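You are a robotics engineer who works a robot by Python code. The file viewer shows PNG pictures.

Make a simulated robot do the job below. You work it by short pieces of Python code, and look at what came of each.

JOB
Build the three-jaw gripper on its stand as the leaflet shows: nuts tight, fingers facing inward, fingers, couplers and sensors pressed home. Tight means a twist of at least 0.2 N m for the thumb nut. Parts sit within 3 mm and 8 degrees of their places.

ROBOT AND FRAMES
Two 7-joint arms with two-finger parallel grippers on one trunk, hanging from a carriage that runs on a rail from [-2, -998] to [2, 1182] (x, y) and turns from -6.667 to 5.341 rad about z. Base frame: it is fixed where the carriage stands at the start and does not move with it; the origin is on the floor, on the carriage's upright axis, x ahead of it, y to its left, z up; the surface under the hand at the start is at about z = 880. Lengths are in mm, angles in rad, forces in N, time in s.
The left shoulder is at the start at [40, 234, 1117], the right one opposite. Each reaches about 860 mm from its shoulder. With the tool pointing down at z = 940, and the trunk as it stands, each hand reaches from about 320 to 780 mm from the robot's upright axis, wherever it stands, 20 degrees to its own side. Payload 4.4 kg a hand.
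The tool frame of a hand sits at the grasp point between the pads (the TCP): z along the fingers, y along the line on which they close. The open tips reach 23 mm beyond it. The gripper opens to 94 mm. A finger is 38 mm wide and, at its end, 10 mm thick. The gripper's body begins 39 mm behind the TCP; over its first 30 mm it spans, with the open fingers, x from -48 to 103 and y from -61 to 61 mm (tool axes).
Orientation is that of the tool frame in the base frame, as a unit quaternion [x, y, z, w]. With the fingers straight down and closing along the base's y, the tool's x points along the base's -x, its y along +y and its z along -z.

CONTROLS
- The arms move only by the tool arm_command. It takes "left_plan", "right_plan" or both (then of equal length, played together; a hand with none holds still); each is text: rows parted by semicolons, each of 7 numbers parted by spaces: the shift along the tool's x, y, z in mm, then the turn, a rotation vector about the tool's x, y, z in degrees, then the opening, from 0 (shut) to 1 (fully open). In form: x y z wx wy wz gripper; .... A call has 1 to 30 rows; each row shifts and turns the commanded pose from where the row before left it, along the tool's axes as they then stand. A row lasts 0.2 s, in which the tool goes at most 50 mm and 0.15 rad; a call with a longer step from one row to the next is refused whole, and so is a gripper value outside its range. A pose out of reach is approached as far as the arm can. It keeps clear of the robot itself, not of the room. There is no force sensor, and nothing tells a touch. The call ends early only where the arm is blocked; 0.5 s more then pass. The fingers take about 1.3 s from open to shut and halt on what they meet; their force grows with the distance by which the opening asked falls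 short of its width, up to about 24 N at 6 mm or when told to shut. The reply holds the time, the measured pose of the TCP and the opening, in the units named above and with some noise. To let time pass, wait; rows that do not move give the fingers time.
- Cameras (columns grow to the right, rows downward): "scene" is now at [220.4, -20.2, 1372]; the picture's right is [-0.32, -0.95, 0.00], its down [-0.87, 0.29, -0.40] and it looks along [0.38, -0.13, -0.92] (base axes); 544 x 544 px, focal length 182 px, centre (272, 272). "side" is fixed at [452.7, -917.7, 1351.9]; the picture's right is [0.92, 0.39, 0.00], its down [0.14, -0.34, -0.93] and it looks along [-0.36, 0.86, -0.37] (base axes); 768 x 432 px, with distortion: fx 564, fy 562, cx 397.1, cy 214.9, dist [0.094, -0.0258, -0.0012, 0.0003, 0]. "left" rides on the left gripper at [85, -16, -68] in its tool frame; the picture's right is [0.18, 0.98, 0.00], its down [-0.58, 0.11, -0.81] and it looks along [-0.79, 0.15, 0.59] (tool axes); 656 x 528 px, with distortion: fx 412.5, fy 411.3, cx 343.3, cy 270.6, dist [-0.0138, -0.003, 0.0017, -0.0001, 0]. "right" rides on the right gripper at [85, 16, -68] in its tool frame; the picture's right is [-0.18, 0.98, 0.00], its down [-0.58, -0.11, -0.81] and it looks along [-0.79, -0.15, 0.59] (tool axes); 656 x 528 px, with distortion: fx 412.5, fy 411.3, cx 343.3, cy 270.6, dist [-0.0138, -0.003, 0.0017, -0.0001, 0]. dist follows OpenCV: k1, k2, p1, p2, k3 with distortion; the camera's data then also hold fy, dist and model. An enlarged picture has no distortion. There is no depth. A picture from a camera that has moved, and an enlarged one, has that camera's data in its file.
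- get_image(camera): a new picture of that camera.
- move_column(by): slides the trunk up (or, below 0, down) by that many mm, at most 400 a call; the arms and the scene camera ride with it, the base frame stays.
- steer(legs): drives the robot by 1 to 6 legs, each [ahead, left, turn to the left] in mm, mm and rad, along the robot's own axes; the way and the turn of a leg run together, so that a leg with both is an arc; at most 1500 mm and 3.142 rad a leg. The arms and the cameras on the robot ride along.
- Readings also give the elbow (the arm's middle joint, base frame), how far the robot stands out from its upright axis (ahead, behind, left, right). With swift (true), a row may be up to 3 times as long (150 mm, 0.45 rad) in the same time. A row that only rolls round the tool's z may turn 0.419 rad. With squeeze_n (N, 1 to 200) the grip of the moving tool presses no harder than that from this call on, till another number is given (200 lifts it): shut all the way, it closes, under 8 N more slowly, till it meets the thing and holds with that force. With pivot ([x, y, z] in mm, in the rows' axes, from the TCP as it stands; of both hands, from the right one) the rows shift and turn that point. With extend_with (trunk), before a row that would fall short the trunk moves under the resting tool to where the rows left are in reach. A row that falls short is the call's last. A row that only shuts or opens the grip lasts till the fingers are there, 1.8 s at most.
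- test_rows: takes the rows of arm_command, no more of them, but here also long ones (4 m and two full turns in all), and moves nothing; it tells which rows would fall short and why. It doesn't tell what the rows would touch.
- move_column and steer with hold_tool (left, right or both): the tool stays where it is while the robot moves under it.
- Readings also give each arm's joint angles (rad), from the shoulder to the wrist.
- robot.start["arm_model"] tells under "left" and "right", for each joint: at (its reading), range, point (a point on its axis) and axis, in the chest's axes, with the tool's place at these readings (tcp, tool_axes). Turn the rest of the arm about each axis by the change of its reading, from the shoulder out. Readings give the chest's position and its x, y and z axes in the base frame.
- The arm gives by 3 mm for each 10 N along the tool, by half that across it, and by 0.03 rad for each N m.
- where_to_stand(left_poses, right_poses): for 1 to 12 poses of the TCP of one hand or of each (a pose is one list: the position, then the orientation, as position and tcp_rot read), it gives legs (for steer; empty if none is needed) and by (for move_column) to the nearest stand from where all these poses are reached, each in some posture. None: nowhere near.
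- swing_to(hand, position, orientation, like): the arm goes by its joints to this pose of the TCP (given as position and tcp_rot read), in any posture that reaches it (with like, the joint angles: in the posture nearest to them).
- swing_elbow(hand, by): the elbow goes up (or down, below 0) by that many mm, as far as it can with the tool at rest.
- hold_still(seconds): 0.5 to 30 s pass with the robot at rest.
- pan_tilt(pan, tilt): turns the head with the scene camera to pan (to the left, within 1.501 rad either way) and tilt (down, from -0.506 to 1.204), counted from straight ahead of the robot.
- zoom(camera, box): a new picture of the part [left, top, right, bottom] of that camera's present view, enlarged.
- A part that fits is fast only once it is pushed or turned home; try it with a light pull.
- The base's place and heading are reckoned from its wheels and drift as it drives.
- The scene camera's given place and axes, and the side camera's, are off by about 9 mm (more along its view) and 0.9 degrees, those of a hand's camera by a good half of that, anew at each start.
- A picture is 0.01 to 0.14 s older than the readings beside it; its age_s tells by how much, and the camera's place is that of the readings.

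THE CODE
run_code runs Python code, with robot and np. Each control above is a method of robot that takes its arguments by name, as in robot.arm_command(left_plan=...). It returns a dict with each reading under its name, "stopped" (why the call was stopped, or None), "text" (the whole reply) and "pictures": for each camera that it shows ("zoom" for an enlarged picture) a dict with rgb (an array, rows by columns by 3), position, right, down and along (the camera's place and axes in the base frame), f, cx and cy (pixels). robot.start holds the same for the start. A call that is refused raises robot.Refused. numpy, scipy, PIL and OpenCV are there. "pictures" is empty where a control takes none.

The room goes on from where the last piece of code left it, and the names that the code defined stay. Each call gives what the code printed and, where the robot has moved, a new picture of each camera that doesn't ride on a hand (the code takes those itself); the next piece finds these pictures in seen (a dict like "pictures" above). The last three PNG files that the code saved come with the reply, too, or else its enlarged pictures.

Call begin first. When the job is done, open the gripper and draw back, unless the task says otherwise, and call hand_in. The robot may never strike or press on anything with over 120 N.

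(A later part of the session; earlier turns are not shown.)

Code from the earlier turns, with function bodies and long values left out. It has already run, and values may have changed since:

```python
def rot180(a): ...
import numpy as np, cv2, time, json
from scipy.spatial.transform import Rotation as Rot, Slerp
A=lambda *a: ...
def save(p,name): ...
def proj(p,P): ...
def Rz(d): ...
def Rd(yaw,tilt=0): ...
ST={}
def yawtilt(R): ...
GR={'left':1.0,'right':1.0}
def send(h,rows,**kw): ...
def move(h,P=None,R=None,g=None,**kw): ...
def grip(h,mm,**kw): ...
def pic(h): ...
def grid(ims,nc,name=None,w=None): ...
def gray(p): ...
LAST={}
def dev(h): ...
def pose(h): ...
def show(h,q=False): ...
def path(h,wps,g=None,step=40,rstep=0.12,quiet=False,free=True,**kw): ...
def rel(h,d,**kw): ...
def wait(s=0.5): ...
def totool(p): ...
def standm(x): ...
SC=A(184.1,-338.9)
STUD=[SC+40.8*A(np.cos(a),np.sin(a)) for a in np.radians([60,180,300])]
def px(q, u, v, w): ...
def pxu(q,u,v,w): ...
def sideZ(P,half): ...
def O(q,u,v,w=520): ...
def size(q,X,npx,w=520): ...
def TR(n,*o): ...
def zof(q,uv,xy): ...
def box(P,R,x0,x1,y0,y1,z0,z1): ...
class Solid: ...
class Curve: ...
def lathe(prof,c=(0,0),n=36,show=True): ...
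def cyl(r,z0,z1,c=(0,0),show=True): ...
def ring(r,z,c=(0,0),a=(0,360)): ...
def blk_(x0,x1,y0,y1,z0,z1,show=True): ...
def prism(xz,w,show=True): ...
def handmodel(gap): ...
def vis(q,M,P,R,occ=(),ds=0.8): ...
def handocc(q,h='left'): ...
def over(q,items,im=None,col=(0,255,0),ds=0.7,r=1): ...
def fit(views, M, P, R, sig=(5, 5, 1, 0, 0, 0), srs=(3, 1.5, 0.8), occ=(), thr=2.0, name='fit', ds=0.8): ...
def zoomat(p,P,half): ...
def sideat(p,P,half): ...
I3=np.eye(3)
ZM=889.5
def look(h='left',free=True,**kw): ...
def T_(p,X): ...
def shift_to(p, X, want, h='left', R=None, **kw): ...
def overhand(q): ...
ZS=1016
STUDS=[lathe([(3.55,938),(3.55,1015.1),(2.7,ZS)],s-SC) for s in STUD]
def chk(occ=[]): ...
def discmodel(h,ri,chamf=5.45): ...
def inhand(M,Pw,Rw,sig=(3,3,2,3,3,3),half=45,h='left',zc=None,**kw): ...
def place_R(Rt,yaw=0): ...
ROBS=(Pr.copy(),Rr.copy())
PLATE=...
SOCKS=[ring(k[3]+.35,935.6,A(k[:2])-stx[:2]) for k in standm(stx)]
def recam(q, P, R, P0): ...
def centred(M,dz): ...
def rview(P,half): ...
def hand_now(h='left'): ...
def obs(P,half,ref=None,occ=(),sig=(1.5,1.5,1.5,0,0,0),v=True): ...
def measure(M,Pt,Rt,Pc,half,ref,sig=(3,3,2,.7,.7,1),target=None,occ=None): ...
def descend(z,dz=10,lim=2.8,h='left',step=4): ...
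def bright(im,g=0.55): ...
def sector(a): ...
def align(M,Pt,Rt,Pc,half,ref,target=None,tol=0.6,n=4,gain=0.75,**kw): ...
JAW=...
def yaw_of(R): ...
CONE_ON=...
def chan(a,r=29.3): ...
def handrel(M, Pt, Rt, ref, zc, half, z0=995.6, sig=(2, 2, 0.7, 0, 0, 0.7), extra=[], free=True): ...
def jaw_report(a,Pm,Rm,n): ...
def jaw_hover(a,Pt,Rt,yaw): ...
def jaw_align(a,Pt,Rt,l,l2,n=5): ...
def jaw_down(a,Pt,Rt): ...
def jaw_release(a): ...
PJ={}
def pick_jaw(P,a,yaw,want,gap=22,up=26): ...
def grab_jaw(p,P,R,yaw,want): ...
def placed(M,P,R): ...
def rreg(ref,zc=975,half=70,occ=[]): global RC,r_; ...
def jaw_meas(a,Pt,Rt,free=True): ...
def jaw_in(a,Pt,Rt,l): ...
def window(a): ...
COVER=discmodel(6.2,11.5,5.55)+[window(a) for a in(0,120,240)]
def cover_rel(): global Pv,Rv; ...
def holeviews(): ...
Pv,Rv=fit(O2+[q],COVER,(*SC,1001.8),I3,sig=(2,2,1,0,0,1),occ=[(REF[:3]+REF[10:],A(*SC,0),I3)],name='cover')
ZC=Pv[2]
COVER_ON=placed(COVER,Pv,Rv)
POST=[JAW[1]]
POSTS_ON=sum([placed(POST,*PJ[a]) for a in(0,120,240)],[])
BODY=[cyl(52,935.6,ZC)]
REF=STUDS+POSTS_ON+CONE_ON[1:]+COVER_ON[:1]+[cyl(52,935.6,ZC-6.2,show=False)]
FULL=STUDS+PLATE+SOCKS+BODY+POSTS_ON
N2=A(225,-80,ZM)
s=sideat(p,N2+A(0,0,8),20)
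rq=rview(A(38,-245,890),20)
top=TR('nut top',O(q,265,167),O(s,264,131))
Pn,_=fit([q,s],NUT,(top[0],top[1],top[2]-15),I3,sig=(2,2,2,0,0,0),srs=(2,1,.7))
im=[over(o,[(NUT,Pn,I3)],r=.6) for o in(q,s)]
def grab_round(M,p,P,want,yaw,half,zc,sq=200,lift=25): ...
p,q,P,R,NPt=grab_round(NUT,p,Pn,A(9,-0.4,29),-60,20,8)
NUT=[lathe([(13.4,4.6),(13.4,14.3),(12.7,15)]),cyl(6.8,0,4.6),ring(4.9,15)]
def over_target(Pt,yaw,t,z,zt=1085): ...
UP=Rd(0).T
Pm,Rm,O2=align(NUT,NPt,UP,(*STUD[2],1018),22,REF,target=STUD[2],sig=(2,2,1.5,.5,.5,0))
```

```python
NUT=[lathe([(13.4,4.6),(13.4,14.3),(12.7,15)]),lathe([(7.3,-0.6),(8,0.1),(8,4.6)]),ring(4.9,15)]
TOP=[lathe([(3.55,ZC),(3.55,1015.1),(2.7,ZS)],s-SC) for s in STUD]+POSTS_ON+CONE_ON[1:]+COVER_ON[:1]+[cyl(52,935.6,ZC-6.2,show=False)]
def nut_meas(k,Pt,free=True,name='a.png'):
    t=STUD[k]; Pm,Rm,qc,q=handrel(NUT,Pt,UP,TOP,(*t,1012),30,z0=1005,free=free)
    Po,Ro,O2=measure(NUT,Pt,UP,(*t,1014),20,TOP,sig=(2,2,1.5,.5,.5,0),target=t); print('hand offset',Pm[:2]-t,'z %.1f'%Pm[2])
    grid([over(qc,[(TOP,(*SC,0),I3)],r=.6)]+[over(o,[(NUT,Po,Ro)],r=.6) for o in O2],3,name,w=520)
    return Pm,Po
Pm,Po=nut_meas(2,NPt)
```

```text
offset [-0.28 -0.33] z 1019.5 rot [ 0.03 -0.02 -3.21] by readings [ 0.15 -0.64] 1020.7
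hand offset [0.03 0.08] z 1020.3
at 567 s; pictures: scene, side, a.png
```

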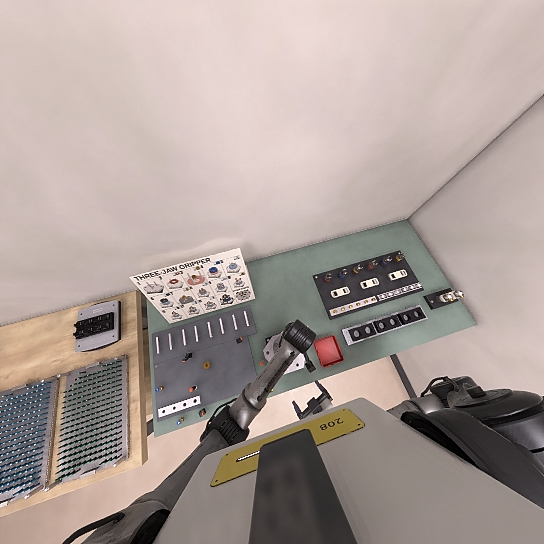

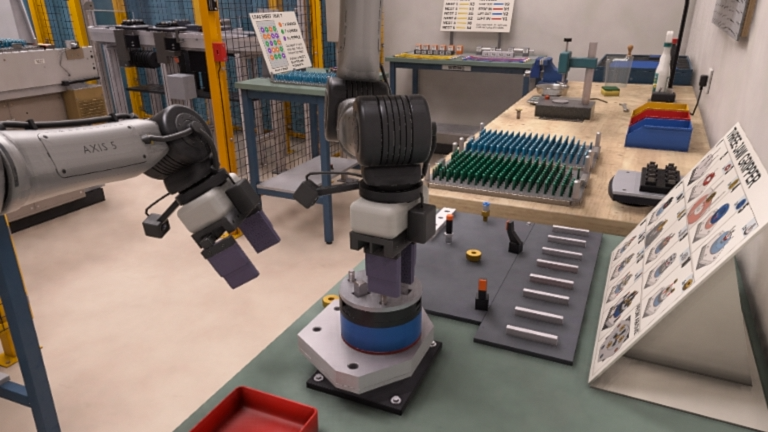

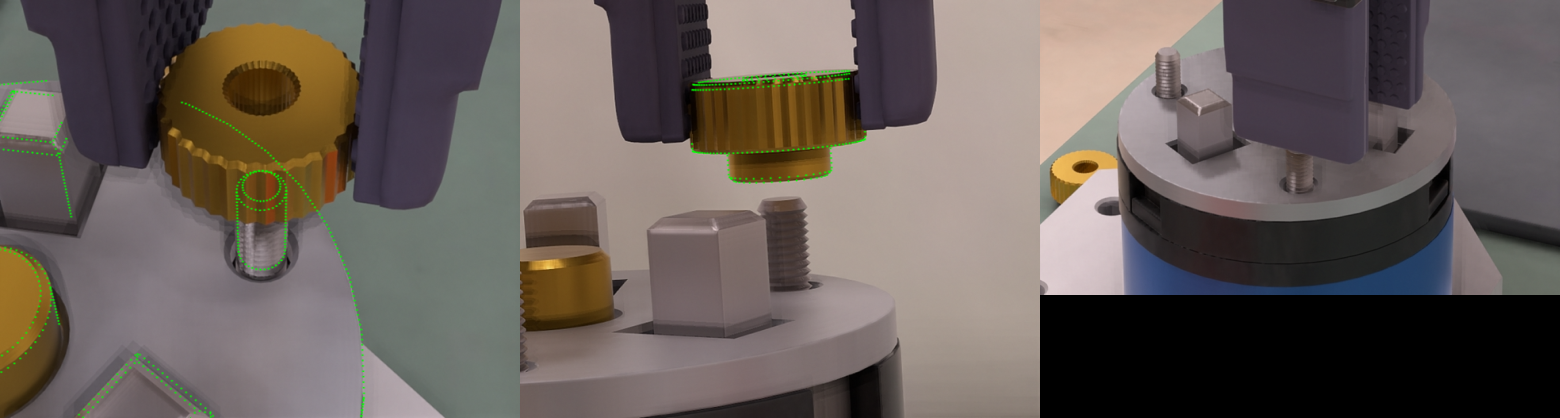

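```python
z0=pose('left')[0][2]
descend(z0-18,dz=2,step=1,lim=1.8)
Pm,Po=nut_meas(2,NPt,free=False); show('left')
```

```text
contact at cmd 1035.5 [ 0.3 -0.1  2.3  1.   0.6 -3.1]
offset [ 0.04 -0.48] z 1007.3 rot [ 0.06 -0.02 -3.21] by readings [0.69 0.06] 1009.3
hand offset [-0.34  0.05] z 1008.0
l [ 214.5  -374.51 1035.52] yaw -3.1 dev [ 0.1  0.2  2.8  0.   1.5 -1.8] gap 25.3
at 573 s; pictures: scene, side, a.png
```

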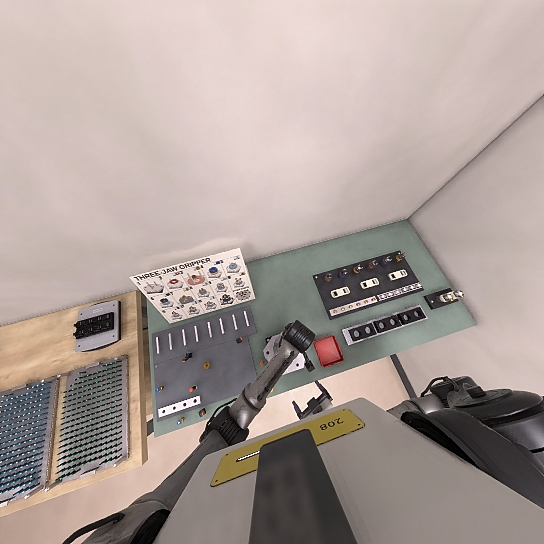

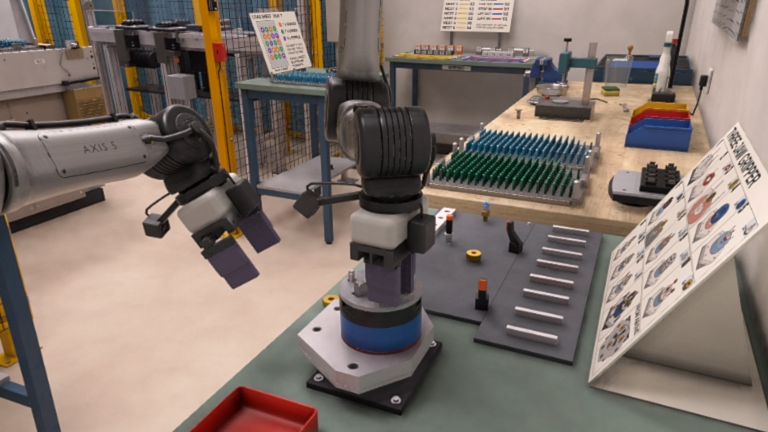

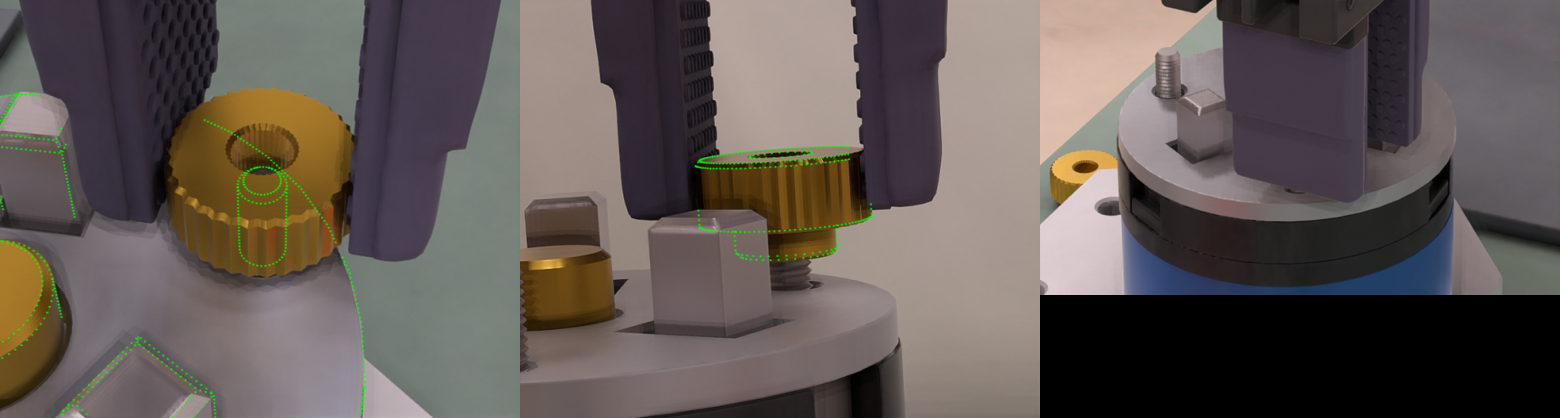

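```python
def turn(Pt,deg,dz=0,da=7.5,**kw):
    P,R=pose('left'); c=P+R@Pt; n=int(np.ceil(abs(deg)/da)); w=[]
    for i in range(1,n+1):
        R2=Rz(deg*i/n)@R; w.append((c+A(0,0,dz*i/n)-R2@Pt,R2))
    return path('left',w,rstep=0.148,free=False,quiet=True,**kw)
def nut_z(k,z,v=None):
    O2=obs((*STUD[k],1012),18,TOP,[(NUT,A(*STUD[k],z),I3)],v=False)
    P,_=fit(O2,NUT,(*STUD[k],z),I3,sig=(.5,.5,2,0,0,0),srs=(2.5,1.5,.7),occ=[(TOP[3:],A(*SC,0),I3)],name=None); return P,O2
turn(NPt,-57); wait(); LAST['left']=(ST['time'],pic('left')); show('left'); P1,O2=nut_z(2,1007); print(P1); ims=[over(o,[(NUT,P1,I3)],r=.6) for o in O2]
turn(NPt,-57); wait(); LAST['left']=(ST['time'],pic('left')); show('left'); P1,O2=nut_z(2,P1[2]-.5); print(P1); ims+=[over(o,[(NUT,P1,I3)],r=.6) for o in O2]
grid(ims,4,'a.png',w=400)
```

```text
l [ 210.14 -382.31 1035.52] yaw -60.1 dev [-0.8 -0.3  1.3  4.8  1.7  1.7] gap 25.3  
[ 204.42 -374.25 1007.15]
l [ 201.22 -382.91 1035.52] yaw -117.1 dev [-1.4 -0.8  1.6  0.2  2.2  3.9] gap 25.3  
[ 204.5  -374.43 1006.44]
at 578 s; pictures: scene, side, a.png
```

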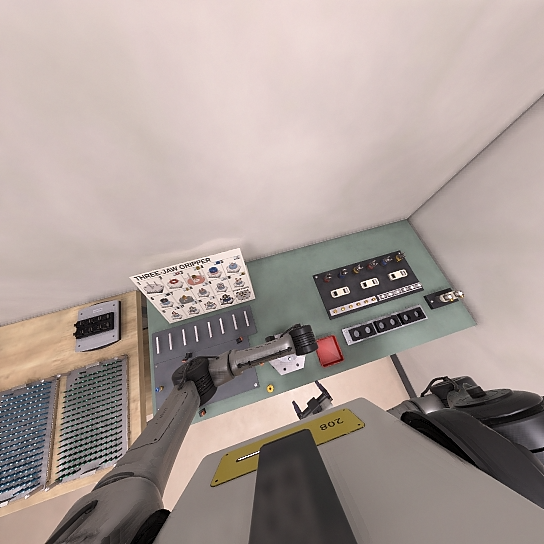

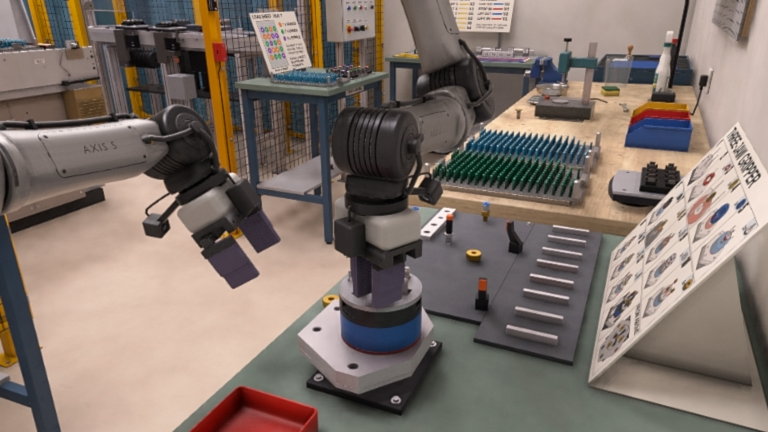

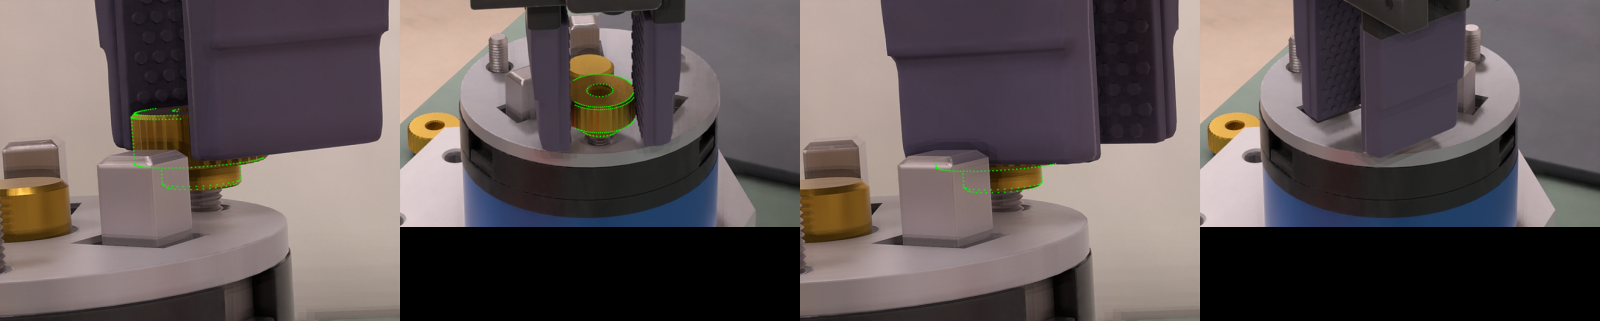

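```python
def stroke(k,yaw0,Pt,z,sweep=114,pitch=3.0,pre=0.8,gap=32):
    # z: present height of the nut's model origin
    t=STUD[k]
    grip('left',gap); P,R=pose('left'); c=P+R@Pt; up=max(0,1019.5+23-P[2])
    rel('left',(0,0,up),step=6,quiet=True); y=yawtilt(R)[0]; d=(yaw0-y+180)%360-180
    if abs(d)>1: turn(Pt,d,da=8.4)
    look(); Rg=Rd(yaw0); move('left',A(*t,z-pre)-Rg@Pt,Rg,step=4,quiet=True); grip('left',0,squeeze_n=200); g=ST['left_finger_gap']
    lag=[]
    for i in range(2):
        turn(Pt,-sweep/2,dz=-pitch*sweep/720); LAST['left']=(ST['time'],pic('left')); lag.append(dev('left'))
    wait(); LAST['left']=(ST['time'],pic('left')); d=dev('left'); P1,O2=nut_z(k,z-0.5)
    print('nut z %.2f gap %.1f lag'%(P1[2],g),lag[0].round(1),lag[1].round(1),'rest %.1f'%d[5]); return P1[2],O2,lag
z=P1[2]; ims=[]
for i in range(3):
    z,O2,lag=stroke(2,-3,NPt,z); ims.append(over(O2[0],[(NUT,A(*STUD[2],z),I3)],r=.6))
grid(ims,3,'a.png',w=400)
```

```text
gap 31.4
gap 26.0
nut z 1005.97 gap 26.0 lag [ 0.3  0.   0.  -0.9  3.8  2.2] [-0.2 -1.2  0.2  1.3  2.9  1.3] rest 0.6
gap 31.6
gap 26.2
nut z 1005.29 gap 26.2 lag [-0.4 -0.6  0.1  0.4  0.4  2.8] [-0.2 -0.6  0.1  1.3  1.2  1.9] rest 0.2
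gap 32.2
gap 26.1
nut z 1005.04 gap 26.1 lag [ 0.1 -0.3  0.5  4.8  2.8  5.8] [ 0.3 -0.   0.2  6.2 -0.5  3. ] rest 2.7
at 613 s; pictures: scene, side, a.png
```

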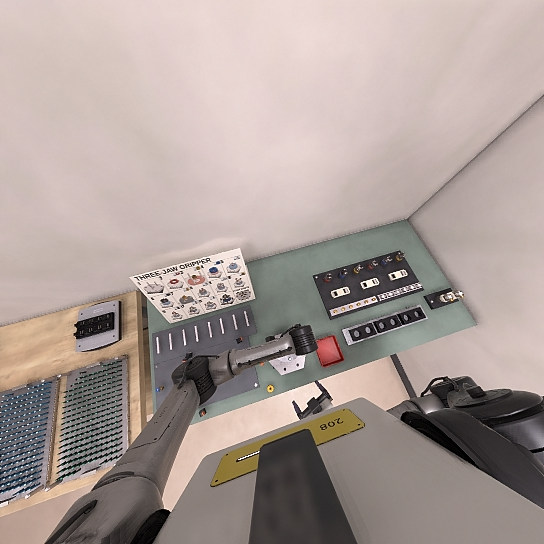

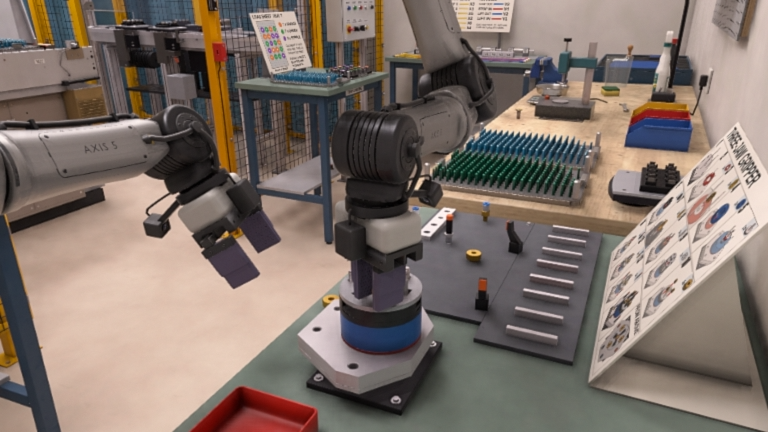

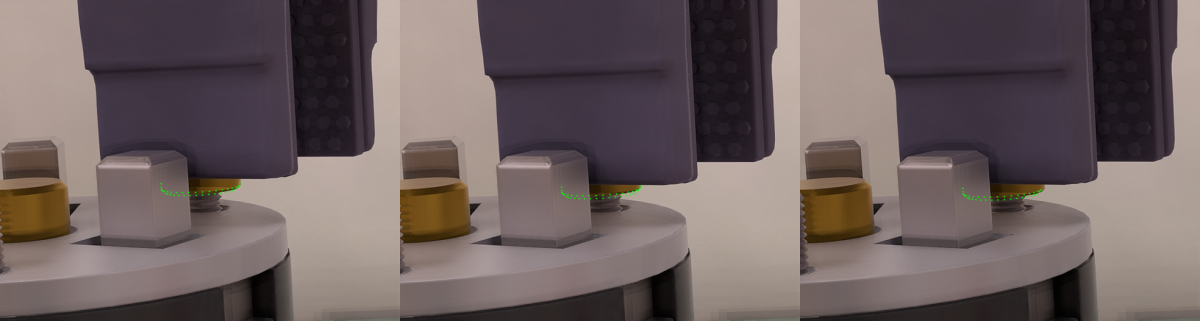

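```python
t0=time.time()
for i in range(8):
    z,O2,lag=stroke(2,-3,NPt,z,pitch=1.4,pre=0.3)
    if lag[1][5]>10: break
print(time.time()-t0)
grid([over(O2[0],[(NUT,A(*STUD[2],z),I3)],r=.6)],1,'a.png',w=500)
```

```text
gap 32.1
gap 25.8
nut z 1004.51 gap 25.8 lag [-0.8  0.1  0.2  2.2 -0.7  0.5] [-0.1 -0.2  0.5  3.5 -4.4  2.6] rest -1.2
gap 31.1
gap 25.5
nut z 1004.45 gap 25.5 lag [-1.3  1.2 -0.8  4.6  1.3 -3.1] [ 0.6  0.  -0.2  6.  -4.5  8.2] rest 7.3
gap 31.5
gap 26.0
nut z 1003.98 gap 26.0 lag [-0.6 -0.   0.1 -2.6 -2.  -3. ] [-0.1 -0.5 -0.9  1.8 -4.8 -3.6] rest -3.8
gap 31.8
gap 26.0
nut z 1003.64 gap 26.0 lag [-0.4 -0.5 -0.1  1.2 -5.4 -2.7] [-0.  -0.1  0.1  1.7 -6.1  2.6] rest 2.3
gap 31.9
gap 26.1
nut z 1003.24 gap 26.1 lag [ 0.2 -0.4 -0.  -2.9 -1.8  1.1] [ 0.1 -0.6  0.9  0.5 -3.8 -1.9] rest -3.7
gap 31.6
gap 25.5
nut z 1002.96 gap 25.5 lag [ 1.  -0.3  0.8 -2.1 -0.6  2.6] [ 0.3 -0.1  1.2  1.9 -2.   3.3] rest 3.0
gap 31.6
gap 25.7
nut z 1002.08 gap 25.7 lag [ 1.2 -0.8  0.7 -0.2  0.1  1. ] [-0.2 -1.   1.2 -2.4  1.2  2.7] rest 3.0
gap 31.2
gap 25.9
Traceback (most recent call last):
  File "code99", line 4, in <module>
    z,O2,lag=stroke(2,-3,NPt,z,pitch=1.4,pre=0.3)
             ~~~~~~^^^^^^^^^^^^^^^^^^^^^^^^^^^^^^
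  File "code98", line 12, in stroke
    wait(); LAST['left']=(ST['time'],pic('left')); d=dev('left'); P1,O2=nut_z(k,z-0.5)
                                                                        ~~~~~^^^^^^^^^
  File "code97", line 9, in nut_z
    P,_=fit(O2,NUT,(*STUD[k],z),I3,sig=(.5,.5,2,0,0,0),srs=(2.5,1.5,.7),occ=[(TOP[3:],A(*SC,0),I3)],name=None); return P,O2
        ~~~^^^^^^^^^^^^^^^^^^^^^^^^^^^^^^^^^^^^^^^^^^^^^^^^^^^^^^^^^^^^^^^^^^^^^^^^^^^^^^^^^^^^^^^^^^^^^^^^^^^
ValueError: need at least one array to concatenate
at 707 s; pictures: scene, side, 1280_zoom.png, 1294_zoom.png, 1295_zoom.png
```

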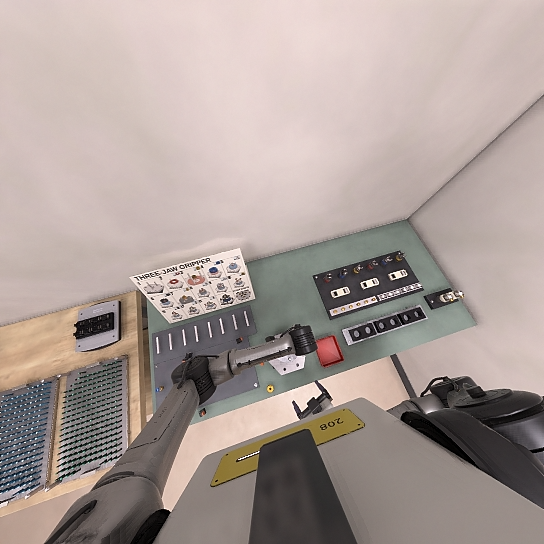

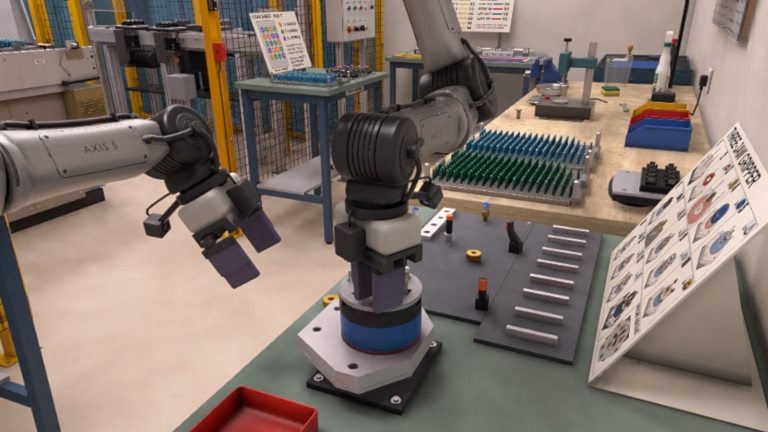

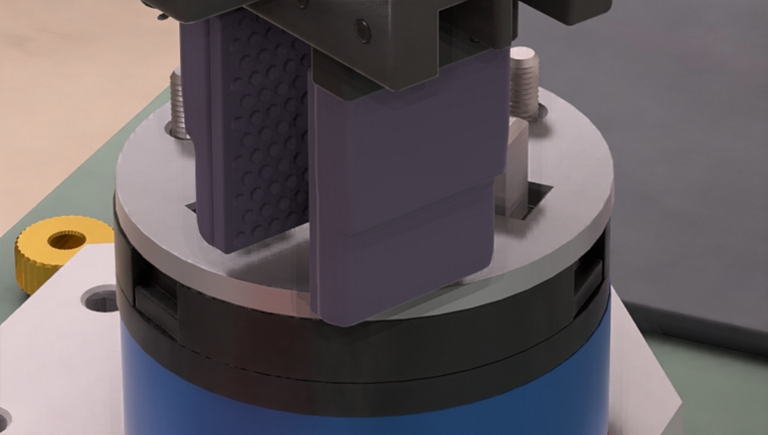

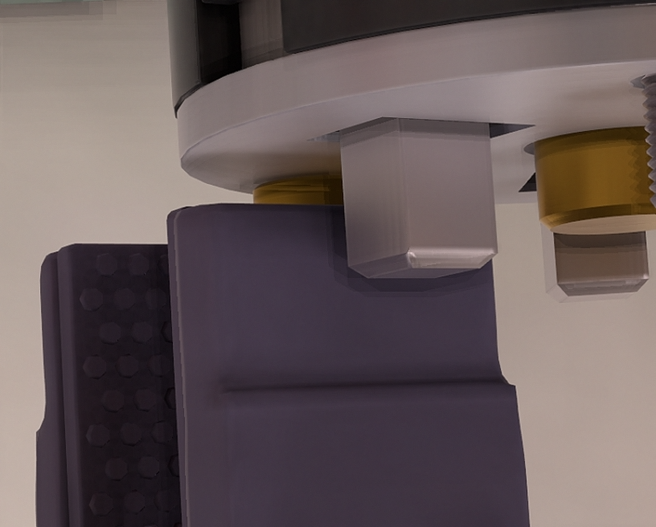

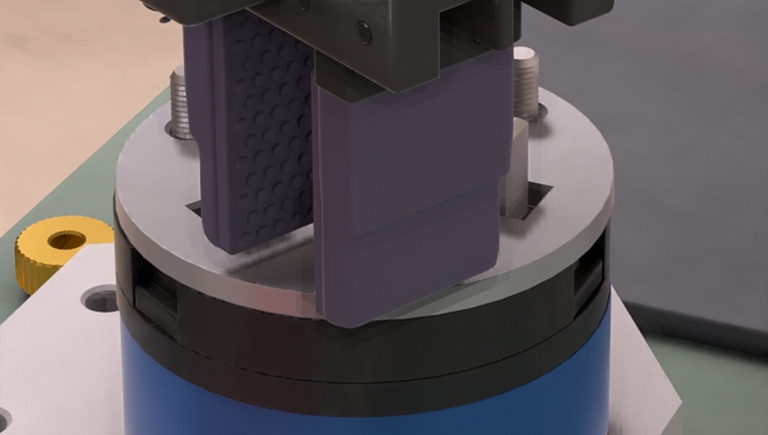

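```python
print('dev now',dev('left').round(1))
def teeth(Pt,z=None):
    # phase of the knurl in the tool frame, from the near rim
    p=look(free=False,settle=False); c=p['tool'][0]+p['tool'][1]@Pt; q=zoomat(p,c+A(0,0,12),17); t=totool(q)
    Pn,_=fit([q],NUT,c,I3,sig=(2,1,1,0,0,0),srs=(2,1,.7),name=None); ct=T_(p,Pn)
    a=np.radians(np.arange(-45,45,0.25)); I=[]
    for dz in(8,10,12):
        X=ct+np.c_[13.3*np.cos(a),-13.3*np.sin(a),np.full(len(a),-dz)]
        uv=proj(t,X).astype(np.float32); I.append(cv2.remap(gray(q).astype(np.float32),uv[None,:,0],uv[None,:,1],cv2.INTER_LINEAR)[0])
    I=np.mean(I,0); I=(I-cv2.GaussianBlur(I[None],(0,0),20)[0])*np.hanning(len(I))
    F={n:(I*np.exp(-1j*n*a)).sum() for n in range(28,50)}; return F,q,ct
def regrip(k,yaw0,Pt,z,gap=32):
    t=STUD[k]; grip('left',gap); P,R=pose('left'); up=max(0,1019.5+23-P[2])
    rel('left',(0,0,up),step=6,quiet=True); y=yawtilt(R)[0]; d=(yaw0-y+180)%360-180
    if abs(d)>1: turn(Pt,d,da=8.4)
    look(); Rg=Rd(yaw0); move('left',A(*t,z)-Rg@Pt,Rg,step=4,quiet=True); grip('left',0,squeeze_n=200)
regrip(2,-10,NPt,1002.3)
F,q,ct=teeth(NPt); NT=max(F,key=lambda n:abs(F[n])); print('teeth',NT,'dev',dev('left').round(1),ct); ph=np.angle(F[NT]); ims=[rot180(q['rgb'])]
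for i in range(8):
    turn(NPt,-3); wait(); F,q,ct=teeth(NPt); d=(np.angle(F[NT])-ph+np.pi)%(2*np.pi)-np.pi; ph=np.angle(F[NT])
    print('slip deg %.2f'%(-np.degrees(d)/NT),'dev',dev('left').round(1),ct,ST['left_joint angles'][6])
grid(ims+[rot180(q['rgb'])],2,'a.png',w=420)
```

```text
dev now [ 0.4 -0.2  0.1  2.2 -3.1 -2.5]
gap 32.0
gap 26.0
teeth 36 dev [-0.7  0.7  1.1 -1.4 -0.6  0.8] [ 8.3  -0.44 28.53]
slip deg 0.01 dev [-0.9  0.1  1.6 -1.2 -0.3  3.7] [ 8.35 -0.4  28.51] 0.833
slip deg -0.31 dev [-0.7 -0.3  1.4 -1.6 -0.8  5.4] [ 8.35 -0.47 28.47] 0.796
slip deg 0.27 dev [-1.1 -0.1  0.3 -0.5  0.7  4.1] [ 8.35 -0.39 28.49] 0.759
slip deg -0.36 dev [-0.8 -0.2  0.7 -1.5 -1.3  5.2] [ 8.35 -0.47 28.51] 0.723
slip deg 0.16 dev [-1.2 -0.5  0.7 -1.3 -0.5  4.7] [ 8.37 -0.45 28.46] 0.684
slip deg 0.16 dev [-1.3 -0.1  0.9 -2.3 -0.6  4.9] [ 8.42 -0.41 28.45] 0.648
slip deg -0.34 dev [-1.3  0.6  0.8 -1.4 -0.4  5.1] [ 8.38 -0.49 28.46] 0.611
slip deg 0.27 dev [-0.3 -0.2  1.  -1.6  0.5  5.2] [ 8.43 -0.41 28.42] 0.574
at 722 s; pictures: scene, side, a.png
```

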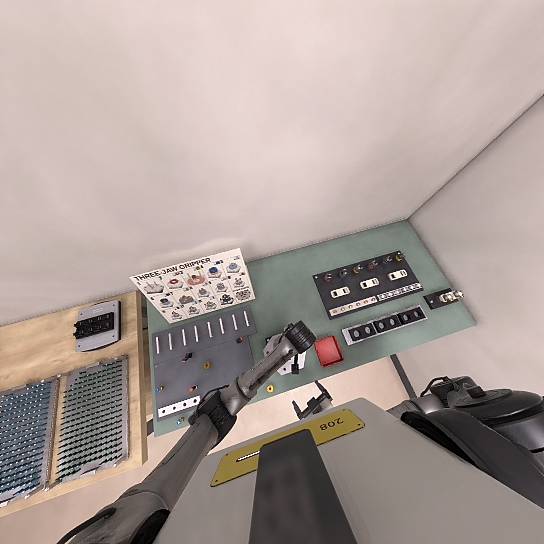

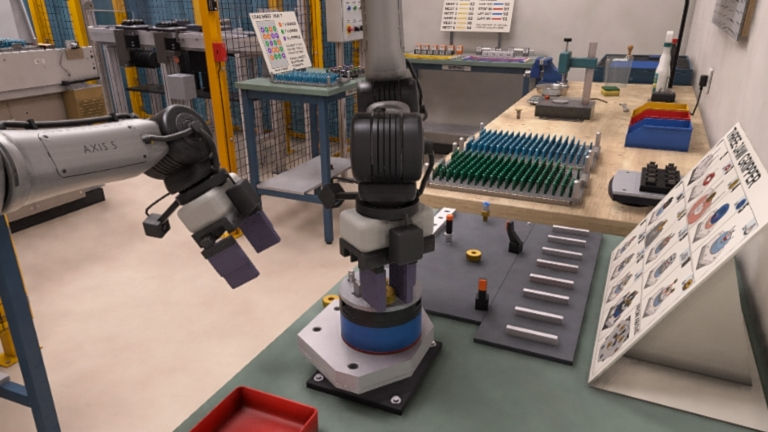

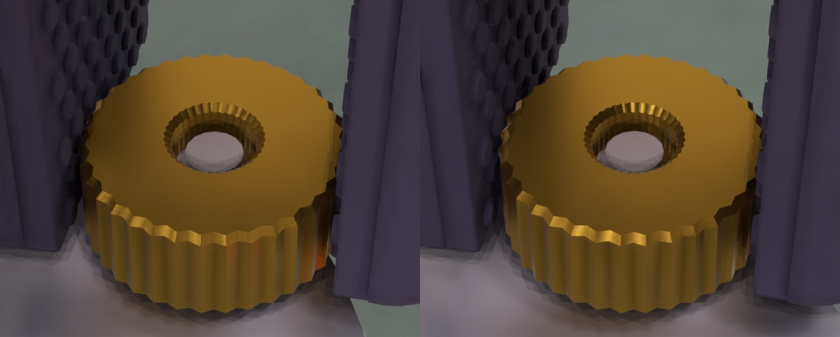

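```python
def tighten_steps(Pt,n,step=14):
    F,q,ct=teeth(Pt); ph=np.angle(F[36])
    for i in range(n):
        turn(Pt,-step,da=5); wait(); F,q,ct=teeth(Pt); d=(np.angle(F[36])-ph+np.pi)%(2*np.pi)-np.pi; ph=np.angle(F[36]); s=-np.degrees(d)/36; dv=dev('left')
        print('yaw %.0f slip %.1f lag %.1f'%(yawtilt(pose('left')[1])[0],s,dv[5]),dv[:3].round(1),ct.round(1))
        if abs(s)>1.2 or dv[5]>12: return True,q
    return False,q
hit,q=tighten_steps(NPt,6)
if not hit:
    regrip(2,-3,NPt,1002); hit,q=tighten_steps(NPt,8)
save(rot180(q['rgb'])[::2,::2],'a.png')
```

```text
yaw -48 slip -0.1 lag 0.9 [-0.1  0.3  0.7] [ 8.5 -0.4 28.4]
yaw -62 slip -0.2 lag 2.1 [-0.3  0.3  0.4] [ 8.5 -0.5 28.3]
yaw -76 slip 0.1 lag 0.3 [-0.2  0.6  1.2] [ 8.6 -0.6 28.3]
yaw -90 slip -3.5 lag -0.1 [ 0.4 -0.9  1. ] [ 9.5 -0.5 28.7]
at 728 s; pictures: scene, side, a.png
```

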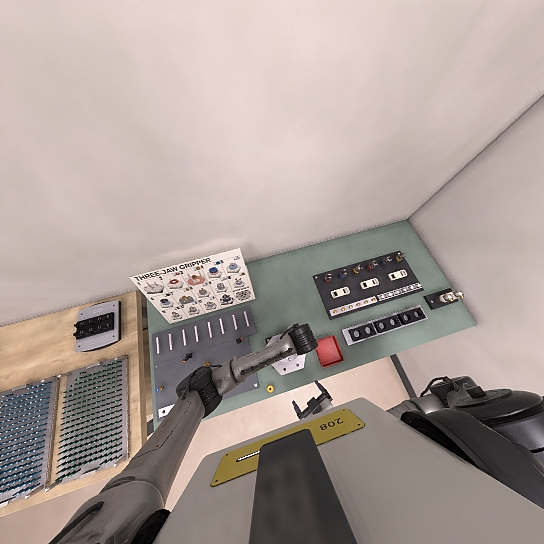

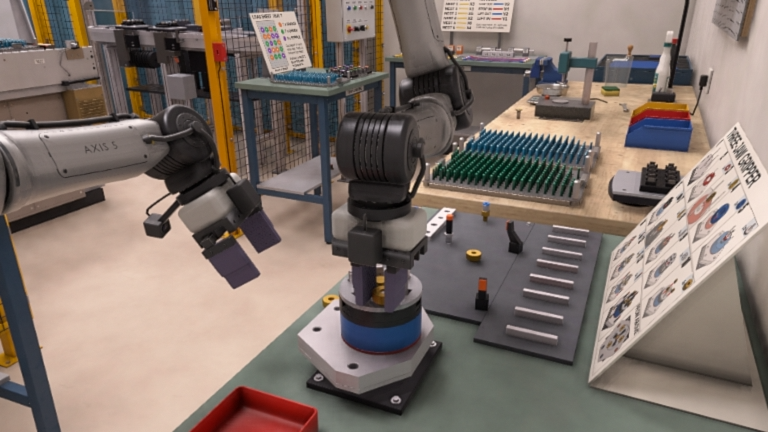

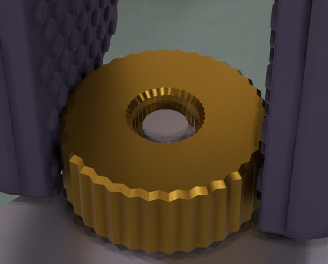

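```python
def probe(Pt,n,step=3):
    F,q,ct=teeth(Pt); ph=np.angle(F[36]); S=[];L=[]
    for i in range(n):
        turn(Pt,-step); wait(); F,q,ct=teeth(Pt); d=(np.angle(F[36])-ph+np.pi)%(2*np.pi)-np.pi; ph=np.angle(F[36]); S.append(-np.degrees(d)/36); L.append(dev('left')[5])
    print('slip',A(S).round(1),'lag',A(L).round(1),'nut',ct.round(1),'gap',ST['left_finger_gap']); return S,L,q
S,L,q=probe(NPt,6)
r=rview((*STUD[2],1006),16)
grid([rot180(q['rgb']),rot180(r['rgb'])],2,'a.png',w=420)
```

```text
slip [ 0.4  1.1 -0.3  0.4 -0.4  0. ] lag [ 0.1  0.8 -1.2  5.4  2.5  0.1] nut [ 9.3 -0.5 28.6] gap 25.4
at 734 s; pictures: scene, side, a.png
```

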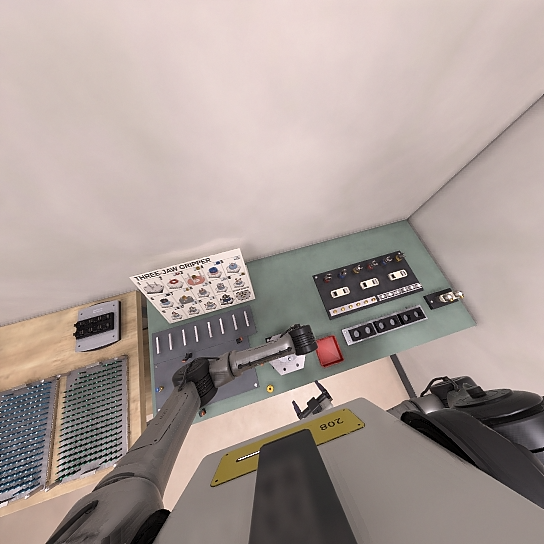

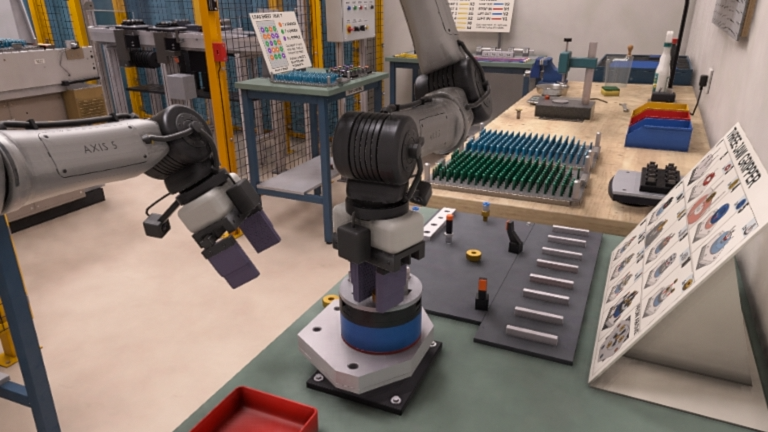

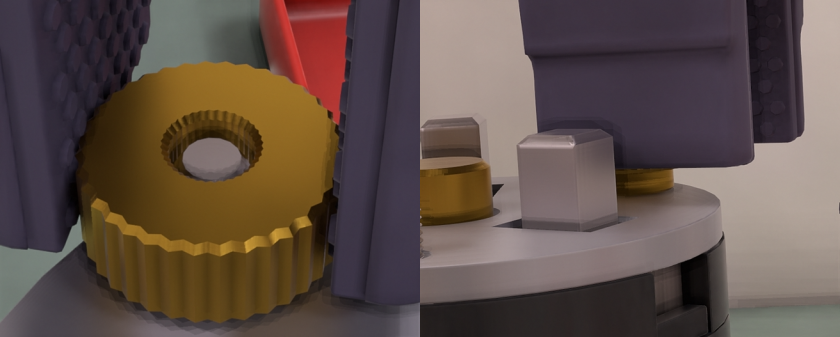

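```python
def teeth(Pt,z=None):
    p=look(free=False,settle=False); c=p['tool'][0]+p['tool'][1]@Pt; q=zoomat(p,c+A(0,0,12),17); t=totool(q)
    Pn,_=fit([q],NUT,c,I3,sig=(2,1,1,0,0,0),srs=(2,1,.7),name=None); ct=T_(p,Pn)
    a=np.radians(np.arange(130,230,0.25)); im=q['rgb'].astype(np.float32); g=np.clip(((im[...,0]+im[...,1])/2-im[...,2])/(im.sum(2)/3+8)*1.5,0,1)*(im[...,1]>0.5*im[...,0]); I=0
    for r in np.arange(12.2,14.8,0.1):
        uv=proj(t,ct+np.c_[r*np.cos(a),-r*np.sin(a),np.full(len(a),-14.5)]).astype(np.float32); I=I+0.1*cv2.remap(g.astype(np.float32),uv[None,:,0],uv[None,:,1],cv2.INTER_LINEAR)[0]
    I=(I-cv2.GaussianBlur(I[None],(0,0),20)[0])*np.hanning(len(I))
    return {36:(I*np.exp(-36j*a)).sum()/len(a)*4},q,ct
def tighten_steps(Pt,n,step=14):
    F,q,ct=teeth(Pt); ph=np.angle(F[36]); o=[]
    for i in range(n):
        turn(Pt,-step,da=5); wait(); F,q,ct=teeth(Pt); d=(np.angle(F[36])-ph+np.pi)%(2*np.pi)-np.pi; ph=np.angle(F[36]); s=-np.degrees(d)/36; dv=dev('left')
        o.append('(%.0f: slip %.1f amp %.2f lag %.1f)'%(yawtilt(pose('left')[1])[0],s,abs(F[36]),dv[5]))
        if dv[5]>11: print(*o); return True,q
    print(*o); return False,q
for j in range(2):
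    regrip(2,-3,NPt,1001.8); hit,q=tighten_steps(NPt,8)
    if hit: break
r=rview((*STUD[2],1006),16)
grid([rot180(q['rgb']),rot180(r['rgb'])],2,'a.png',w=420)
```

```text
gap 31.4
gap 26.3
(-17: slip -3.4 amp 0.15 lag 3.8) (-31: slip -0.9 amp 0.16 lag 2.7) (-45: slip 0.8 amp 0.16 lag -0.6) (-59: slip 0.8 amp 0.17 lag 1.2) (-73: slip 0.6 amp 0.16 lag 3.8) (-87: slip 1.1 amp 0.16 lag 7.2) (-101: slip -4.5 amp 0.17 lag 1.6) (-115: slip 3.7 amp 0.20 lag 2.6)
gap 31.6
gap 25.6
(-17: slip -0.3 amp 0.16 lag 1.6) (-31: slip 4.3 amp 0.16 lag -3.2) (-45: slip 2.6 amp 0.17 lag 1.9) (-59: slip 3.9 amp 0.16 lag 0.7) (-73: slip 3.9 amp 0.16 lag -0.8) (-87: slip 3.6 amp 0.16 lag -4.5) (-101: slip 3.8 amp 0.16 lag 3.3) (-115: slip 2.6 amp 0.12 lag 4.2)
at 772 s; pictures: scene, side, a.png
```

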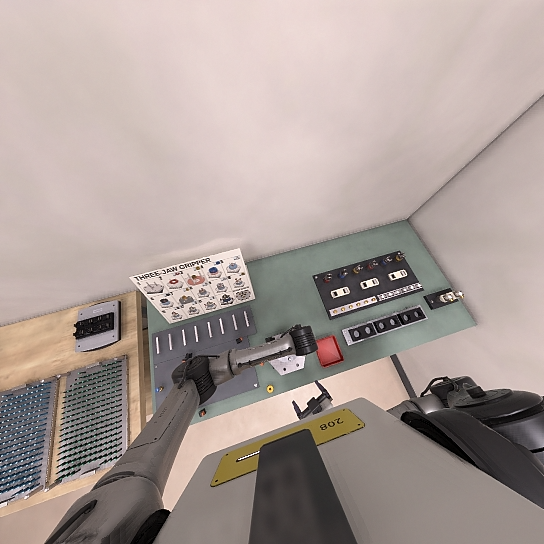

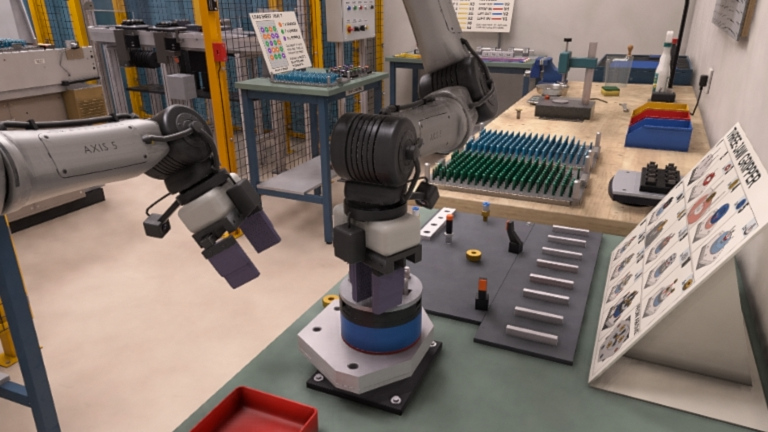

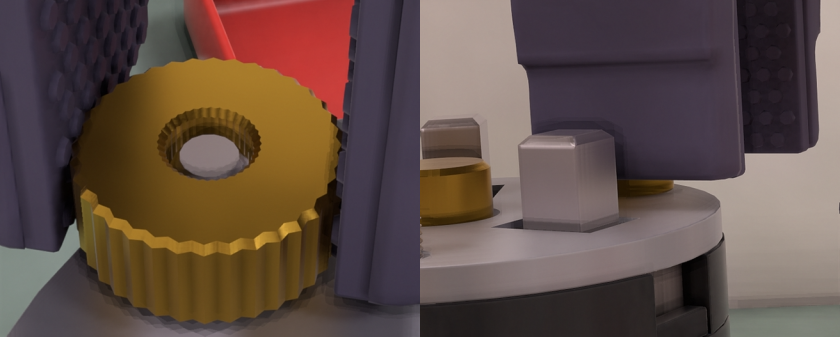

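```python
F,q,c0=teeth(NPt); d0=dev('left')
for dz in (4,3,2):
    rel('left',(0,0,dz),step=1.5,free=False,quiet=True); wait(1); F,q,ct=teeth(NPt); d=dev('left'); print('give %.1f mm = %.0f N'%(d0[2]-d[2],(d0[2]-d[2])/0.3),'nut in tool moved',(ct-c0).round(2))
rel('left',(0,0,-9+(ct-c0)[2]),step=1.5,free=False)
save(np.zeros((8,8,3),np.uint8),'n.png')
```

```text
give 3.9 mm = 13 N nut in tool moved [0.03 0.01 0.  ]
give 5.6 mm = 19 N nut in tool moved [ 0.69 -0.23  1.  ]
give 5.1 mm = 17 N nut in tool moved [ 1.25 -0.42  2.19]
l [ 200.89 -382.92 1032.97] yaw -115.0 dev [-1.5 -1.1  1.6  1.5 -6.1 -2.8] gap 26.2
at 778 s; pictures: scene, side, n.png
```

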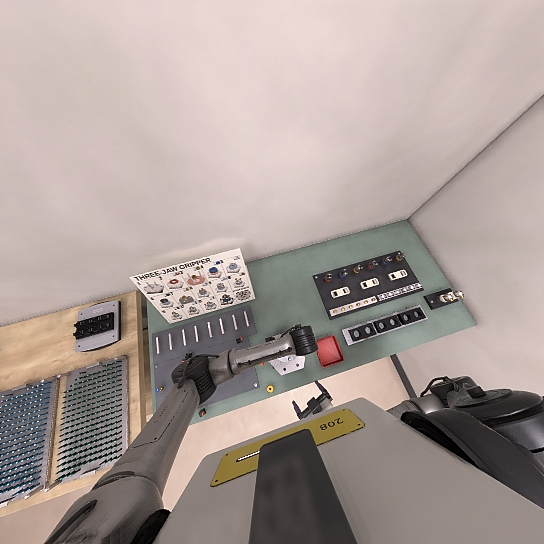

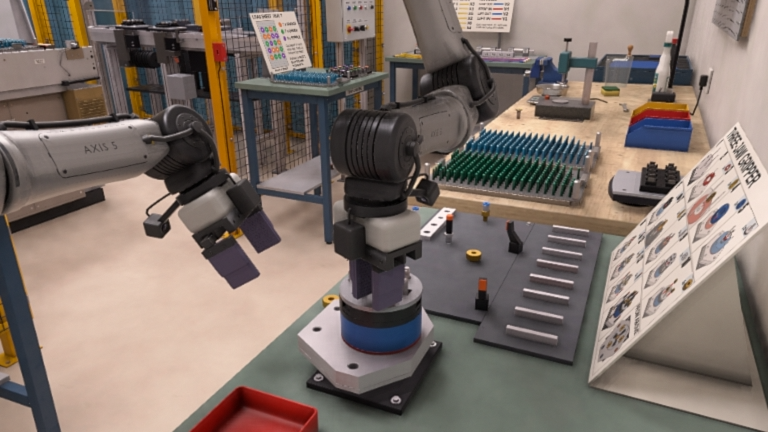

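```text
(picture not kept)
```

```python
def devp():
    wait(0.6); LAST['left']=(ST['time'],pic('left')); return dev('left'),ST['left_joint angles'][6]
regrip(2,-25,NPt,1002.3)
for i in range(5):
    turn(NPt,-13,da=3); a,ja=devp(); g=ST['left_finger_gap']; GR['left']=31/94; send('left',[[0,0,0,0,0,0,GR['left']]]); b,jb=devp()
    print('gap',g,'held',a.round(1),'open',b.round(1),'spring-back %.1f mrad, j7 %.0f'%(a[5]-b[5],1000*(ja-jb)))
    GR['left']=0; send('left',[[0,0,0,0,0,0,0]]); wait(0.5)
save(np.zeros((8,8,3),np.uint8),'n.png')
```

```text
gap 32.0
gap 26.0
gap 25.3 held [-0.4 -0.2 -0.2  5.4 -1.4  2.7] open [-1.2 -0.4 -1.3  4.7 -0.9 -6.5] spring-back 9.2 mrad, j7 6
gap 26.1 held [-1.3  0.1 -1.  -0.8 -4.8  1.3] open [-0.6 -1.1 -0.7  1.8  3.1  0.9] spring-back 0.4 mrad, j7 2
gap 25.8 held [-0.5  0.1 -0.2  1.4 -2.2 -0.1] open [-0.6 -0.2 -1.1 -0.2 -1.7 -0.4] spring-back 0.3 mrad, j7 2
gap 25.9 held [-0.6  0.8 -0.4  6.1  0.3  4.6] open [-1.  -0.2 -1.4  0.9  1.4 -1.6] spring-back 6.2 mrad, j7 5
gap 25.9 held [-0.2  0.8 -0.3  1.  -0.4  0.3] open [-1.1 -0.6 -1.2  1.1 -0.1  0.2] spring-back 0.0 mrad, j7 -2
at 808 s; pictures: scene, side, n.png
```

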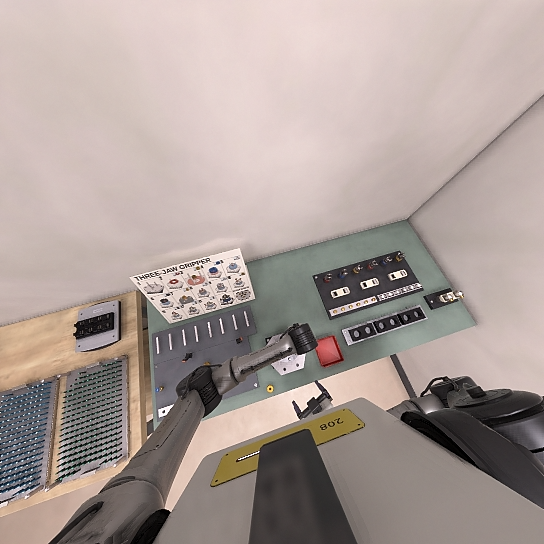

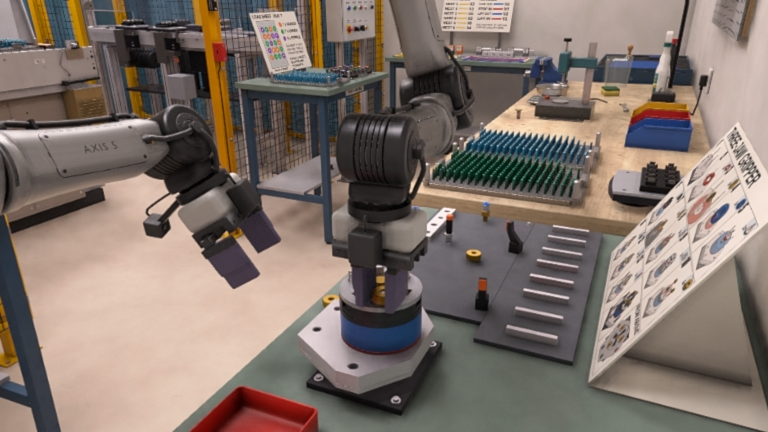

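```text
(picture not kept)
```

```python
turn(NPt,-27,da=3); grip('left',32); rel('left',(0,0,45),step=10,quiet=True); p=look()
Pn,O2=nut_z(2,1001.8); print('nut 300',Pn); im0=over(O2[0],[(NUT,Pn,I3)],r=.6)
NZ=Pn[2]; TOP=TOP+placed(NUT[:2],A(*STUD[2],NZ),I3)
def find_round(M,P,yaw,want,gap,half,zc,up=30,via=None,sig=(4,4,1,0,0,0),side=True):
    Rg=Rd(yaw); Pg=A(P)+A(0,0,up)-Rg@want; P0,R=pose('left')
    path('left',(via or [])+[((Pg[0],Pg[1],max(1020,Pg[2])),Rg),(Pg,None,20)],g=gap/94,quiet=True); p=look(); q=zoomat(p,A(P)+A(0,0,zc),half); vs=[q]
    if side: vs.append(sideat(p,A(P)+A(0,0,zc),half))
    P,_=fit(vs,M,P,I3,sig=sig,srs=(4,2,1,.7)); print(T_(p,P)); return p,P,[over(o,[(M,P,I3)],r=.6) for o in vs]
want=A(9,-0.4,29)
p,Pn,ims=find_round(NUT,(208,6,ZM),-90,want,42,20,8,via=[((200,-200,1075),Rd(-90))])
grid([im0]+ims,3,'a.png',w=420)
```

```text
gap 32.0
nut 300 [ 204.3  -374.35 1002.33]
fit [210.31   5.91 889.56] rot [0. 0. 0.] n 337 med 0.20
[ 9.18  0.98 58.54]
at 816 s; pictures: scene, side, a.png
```

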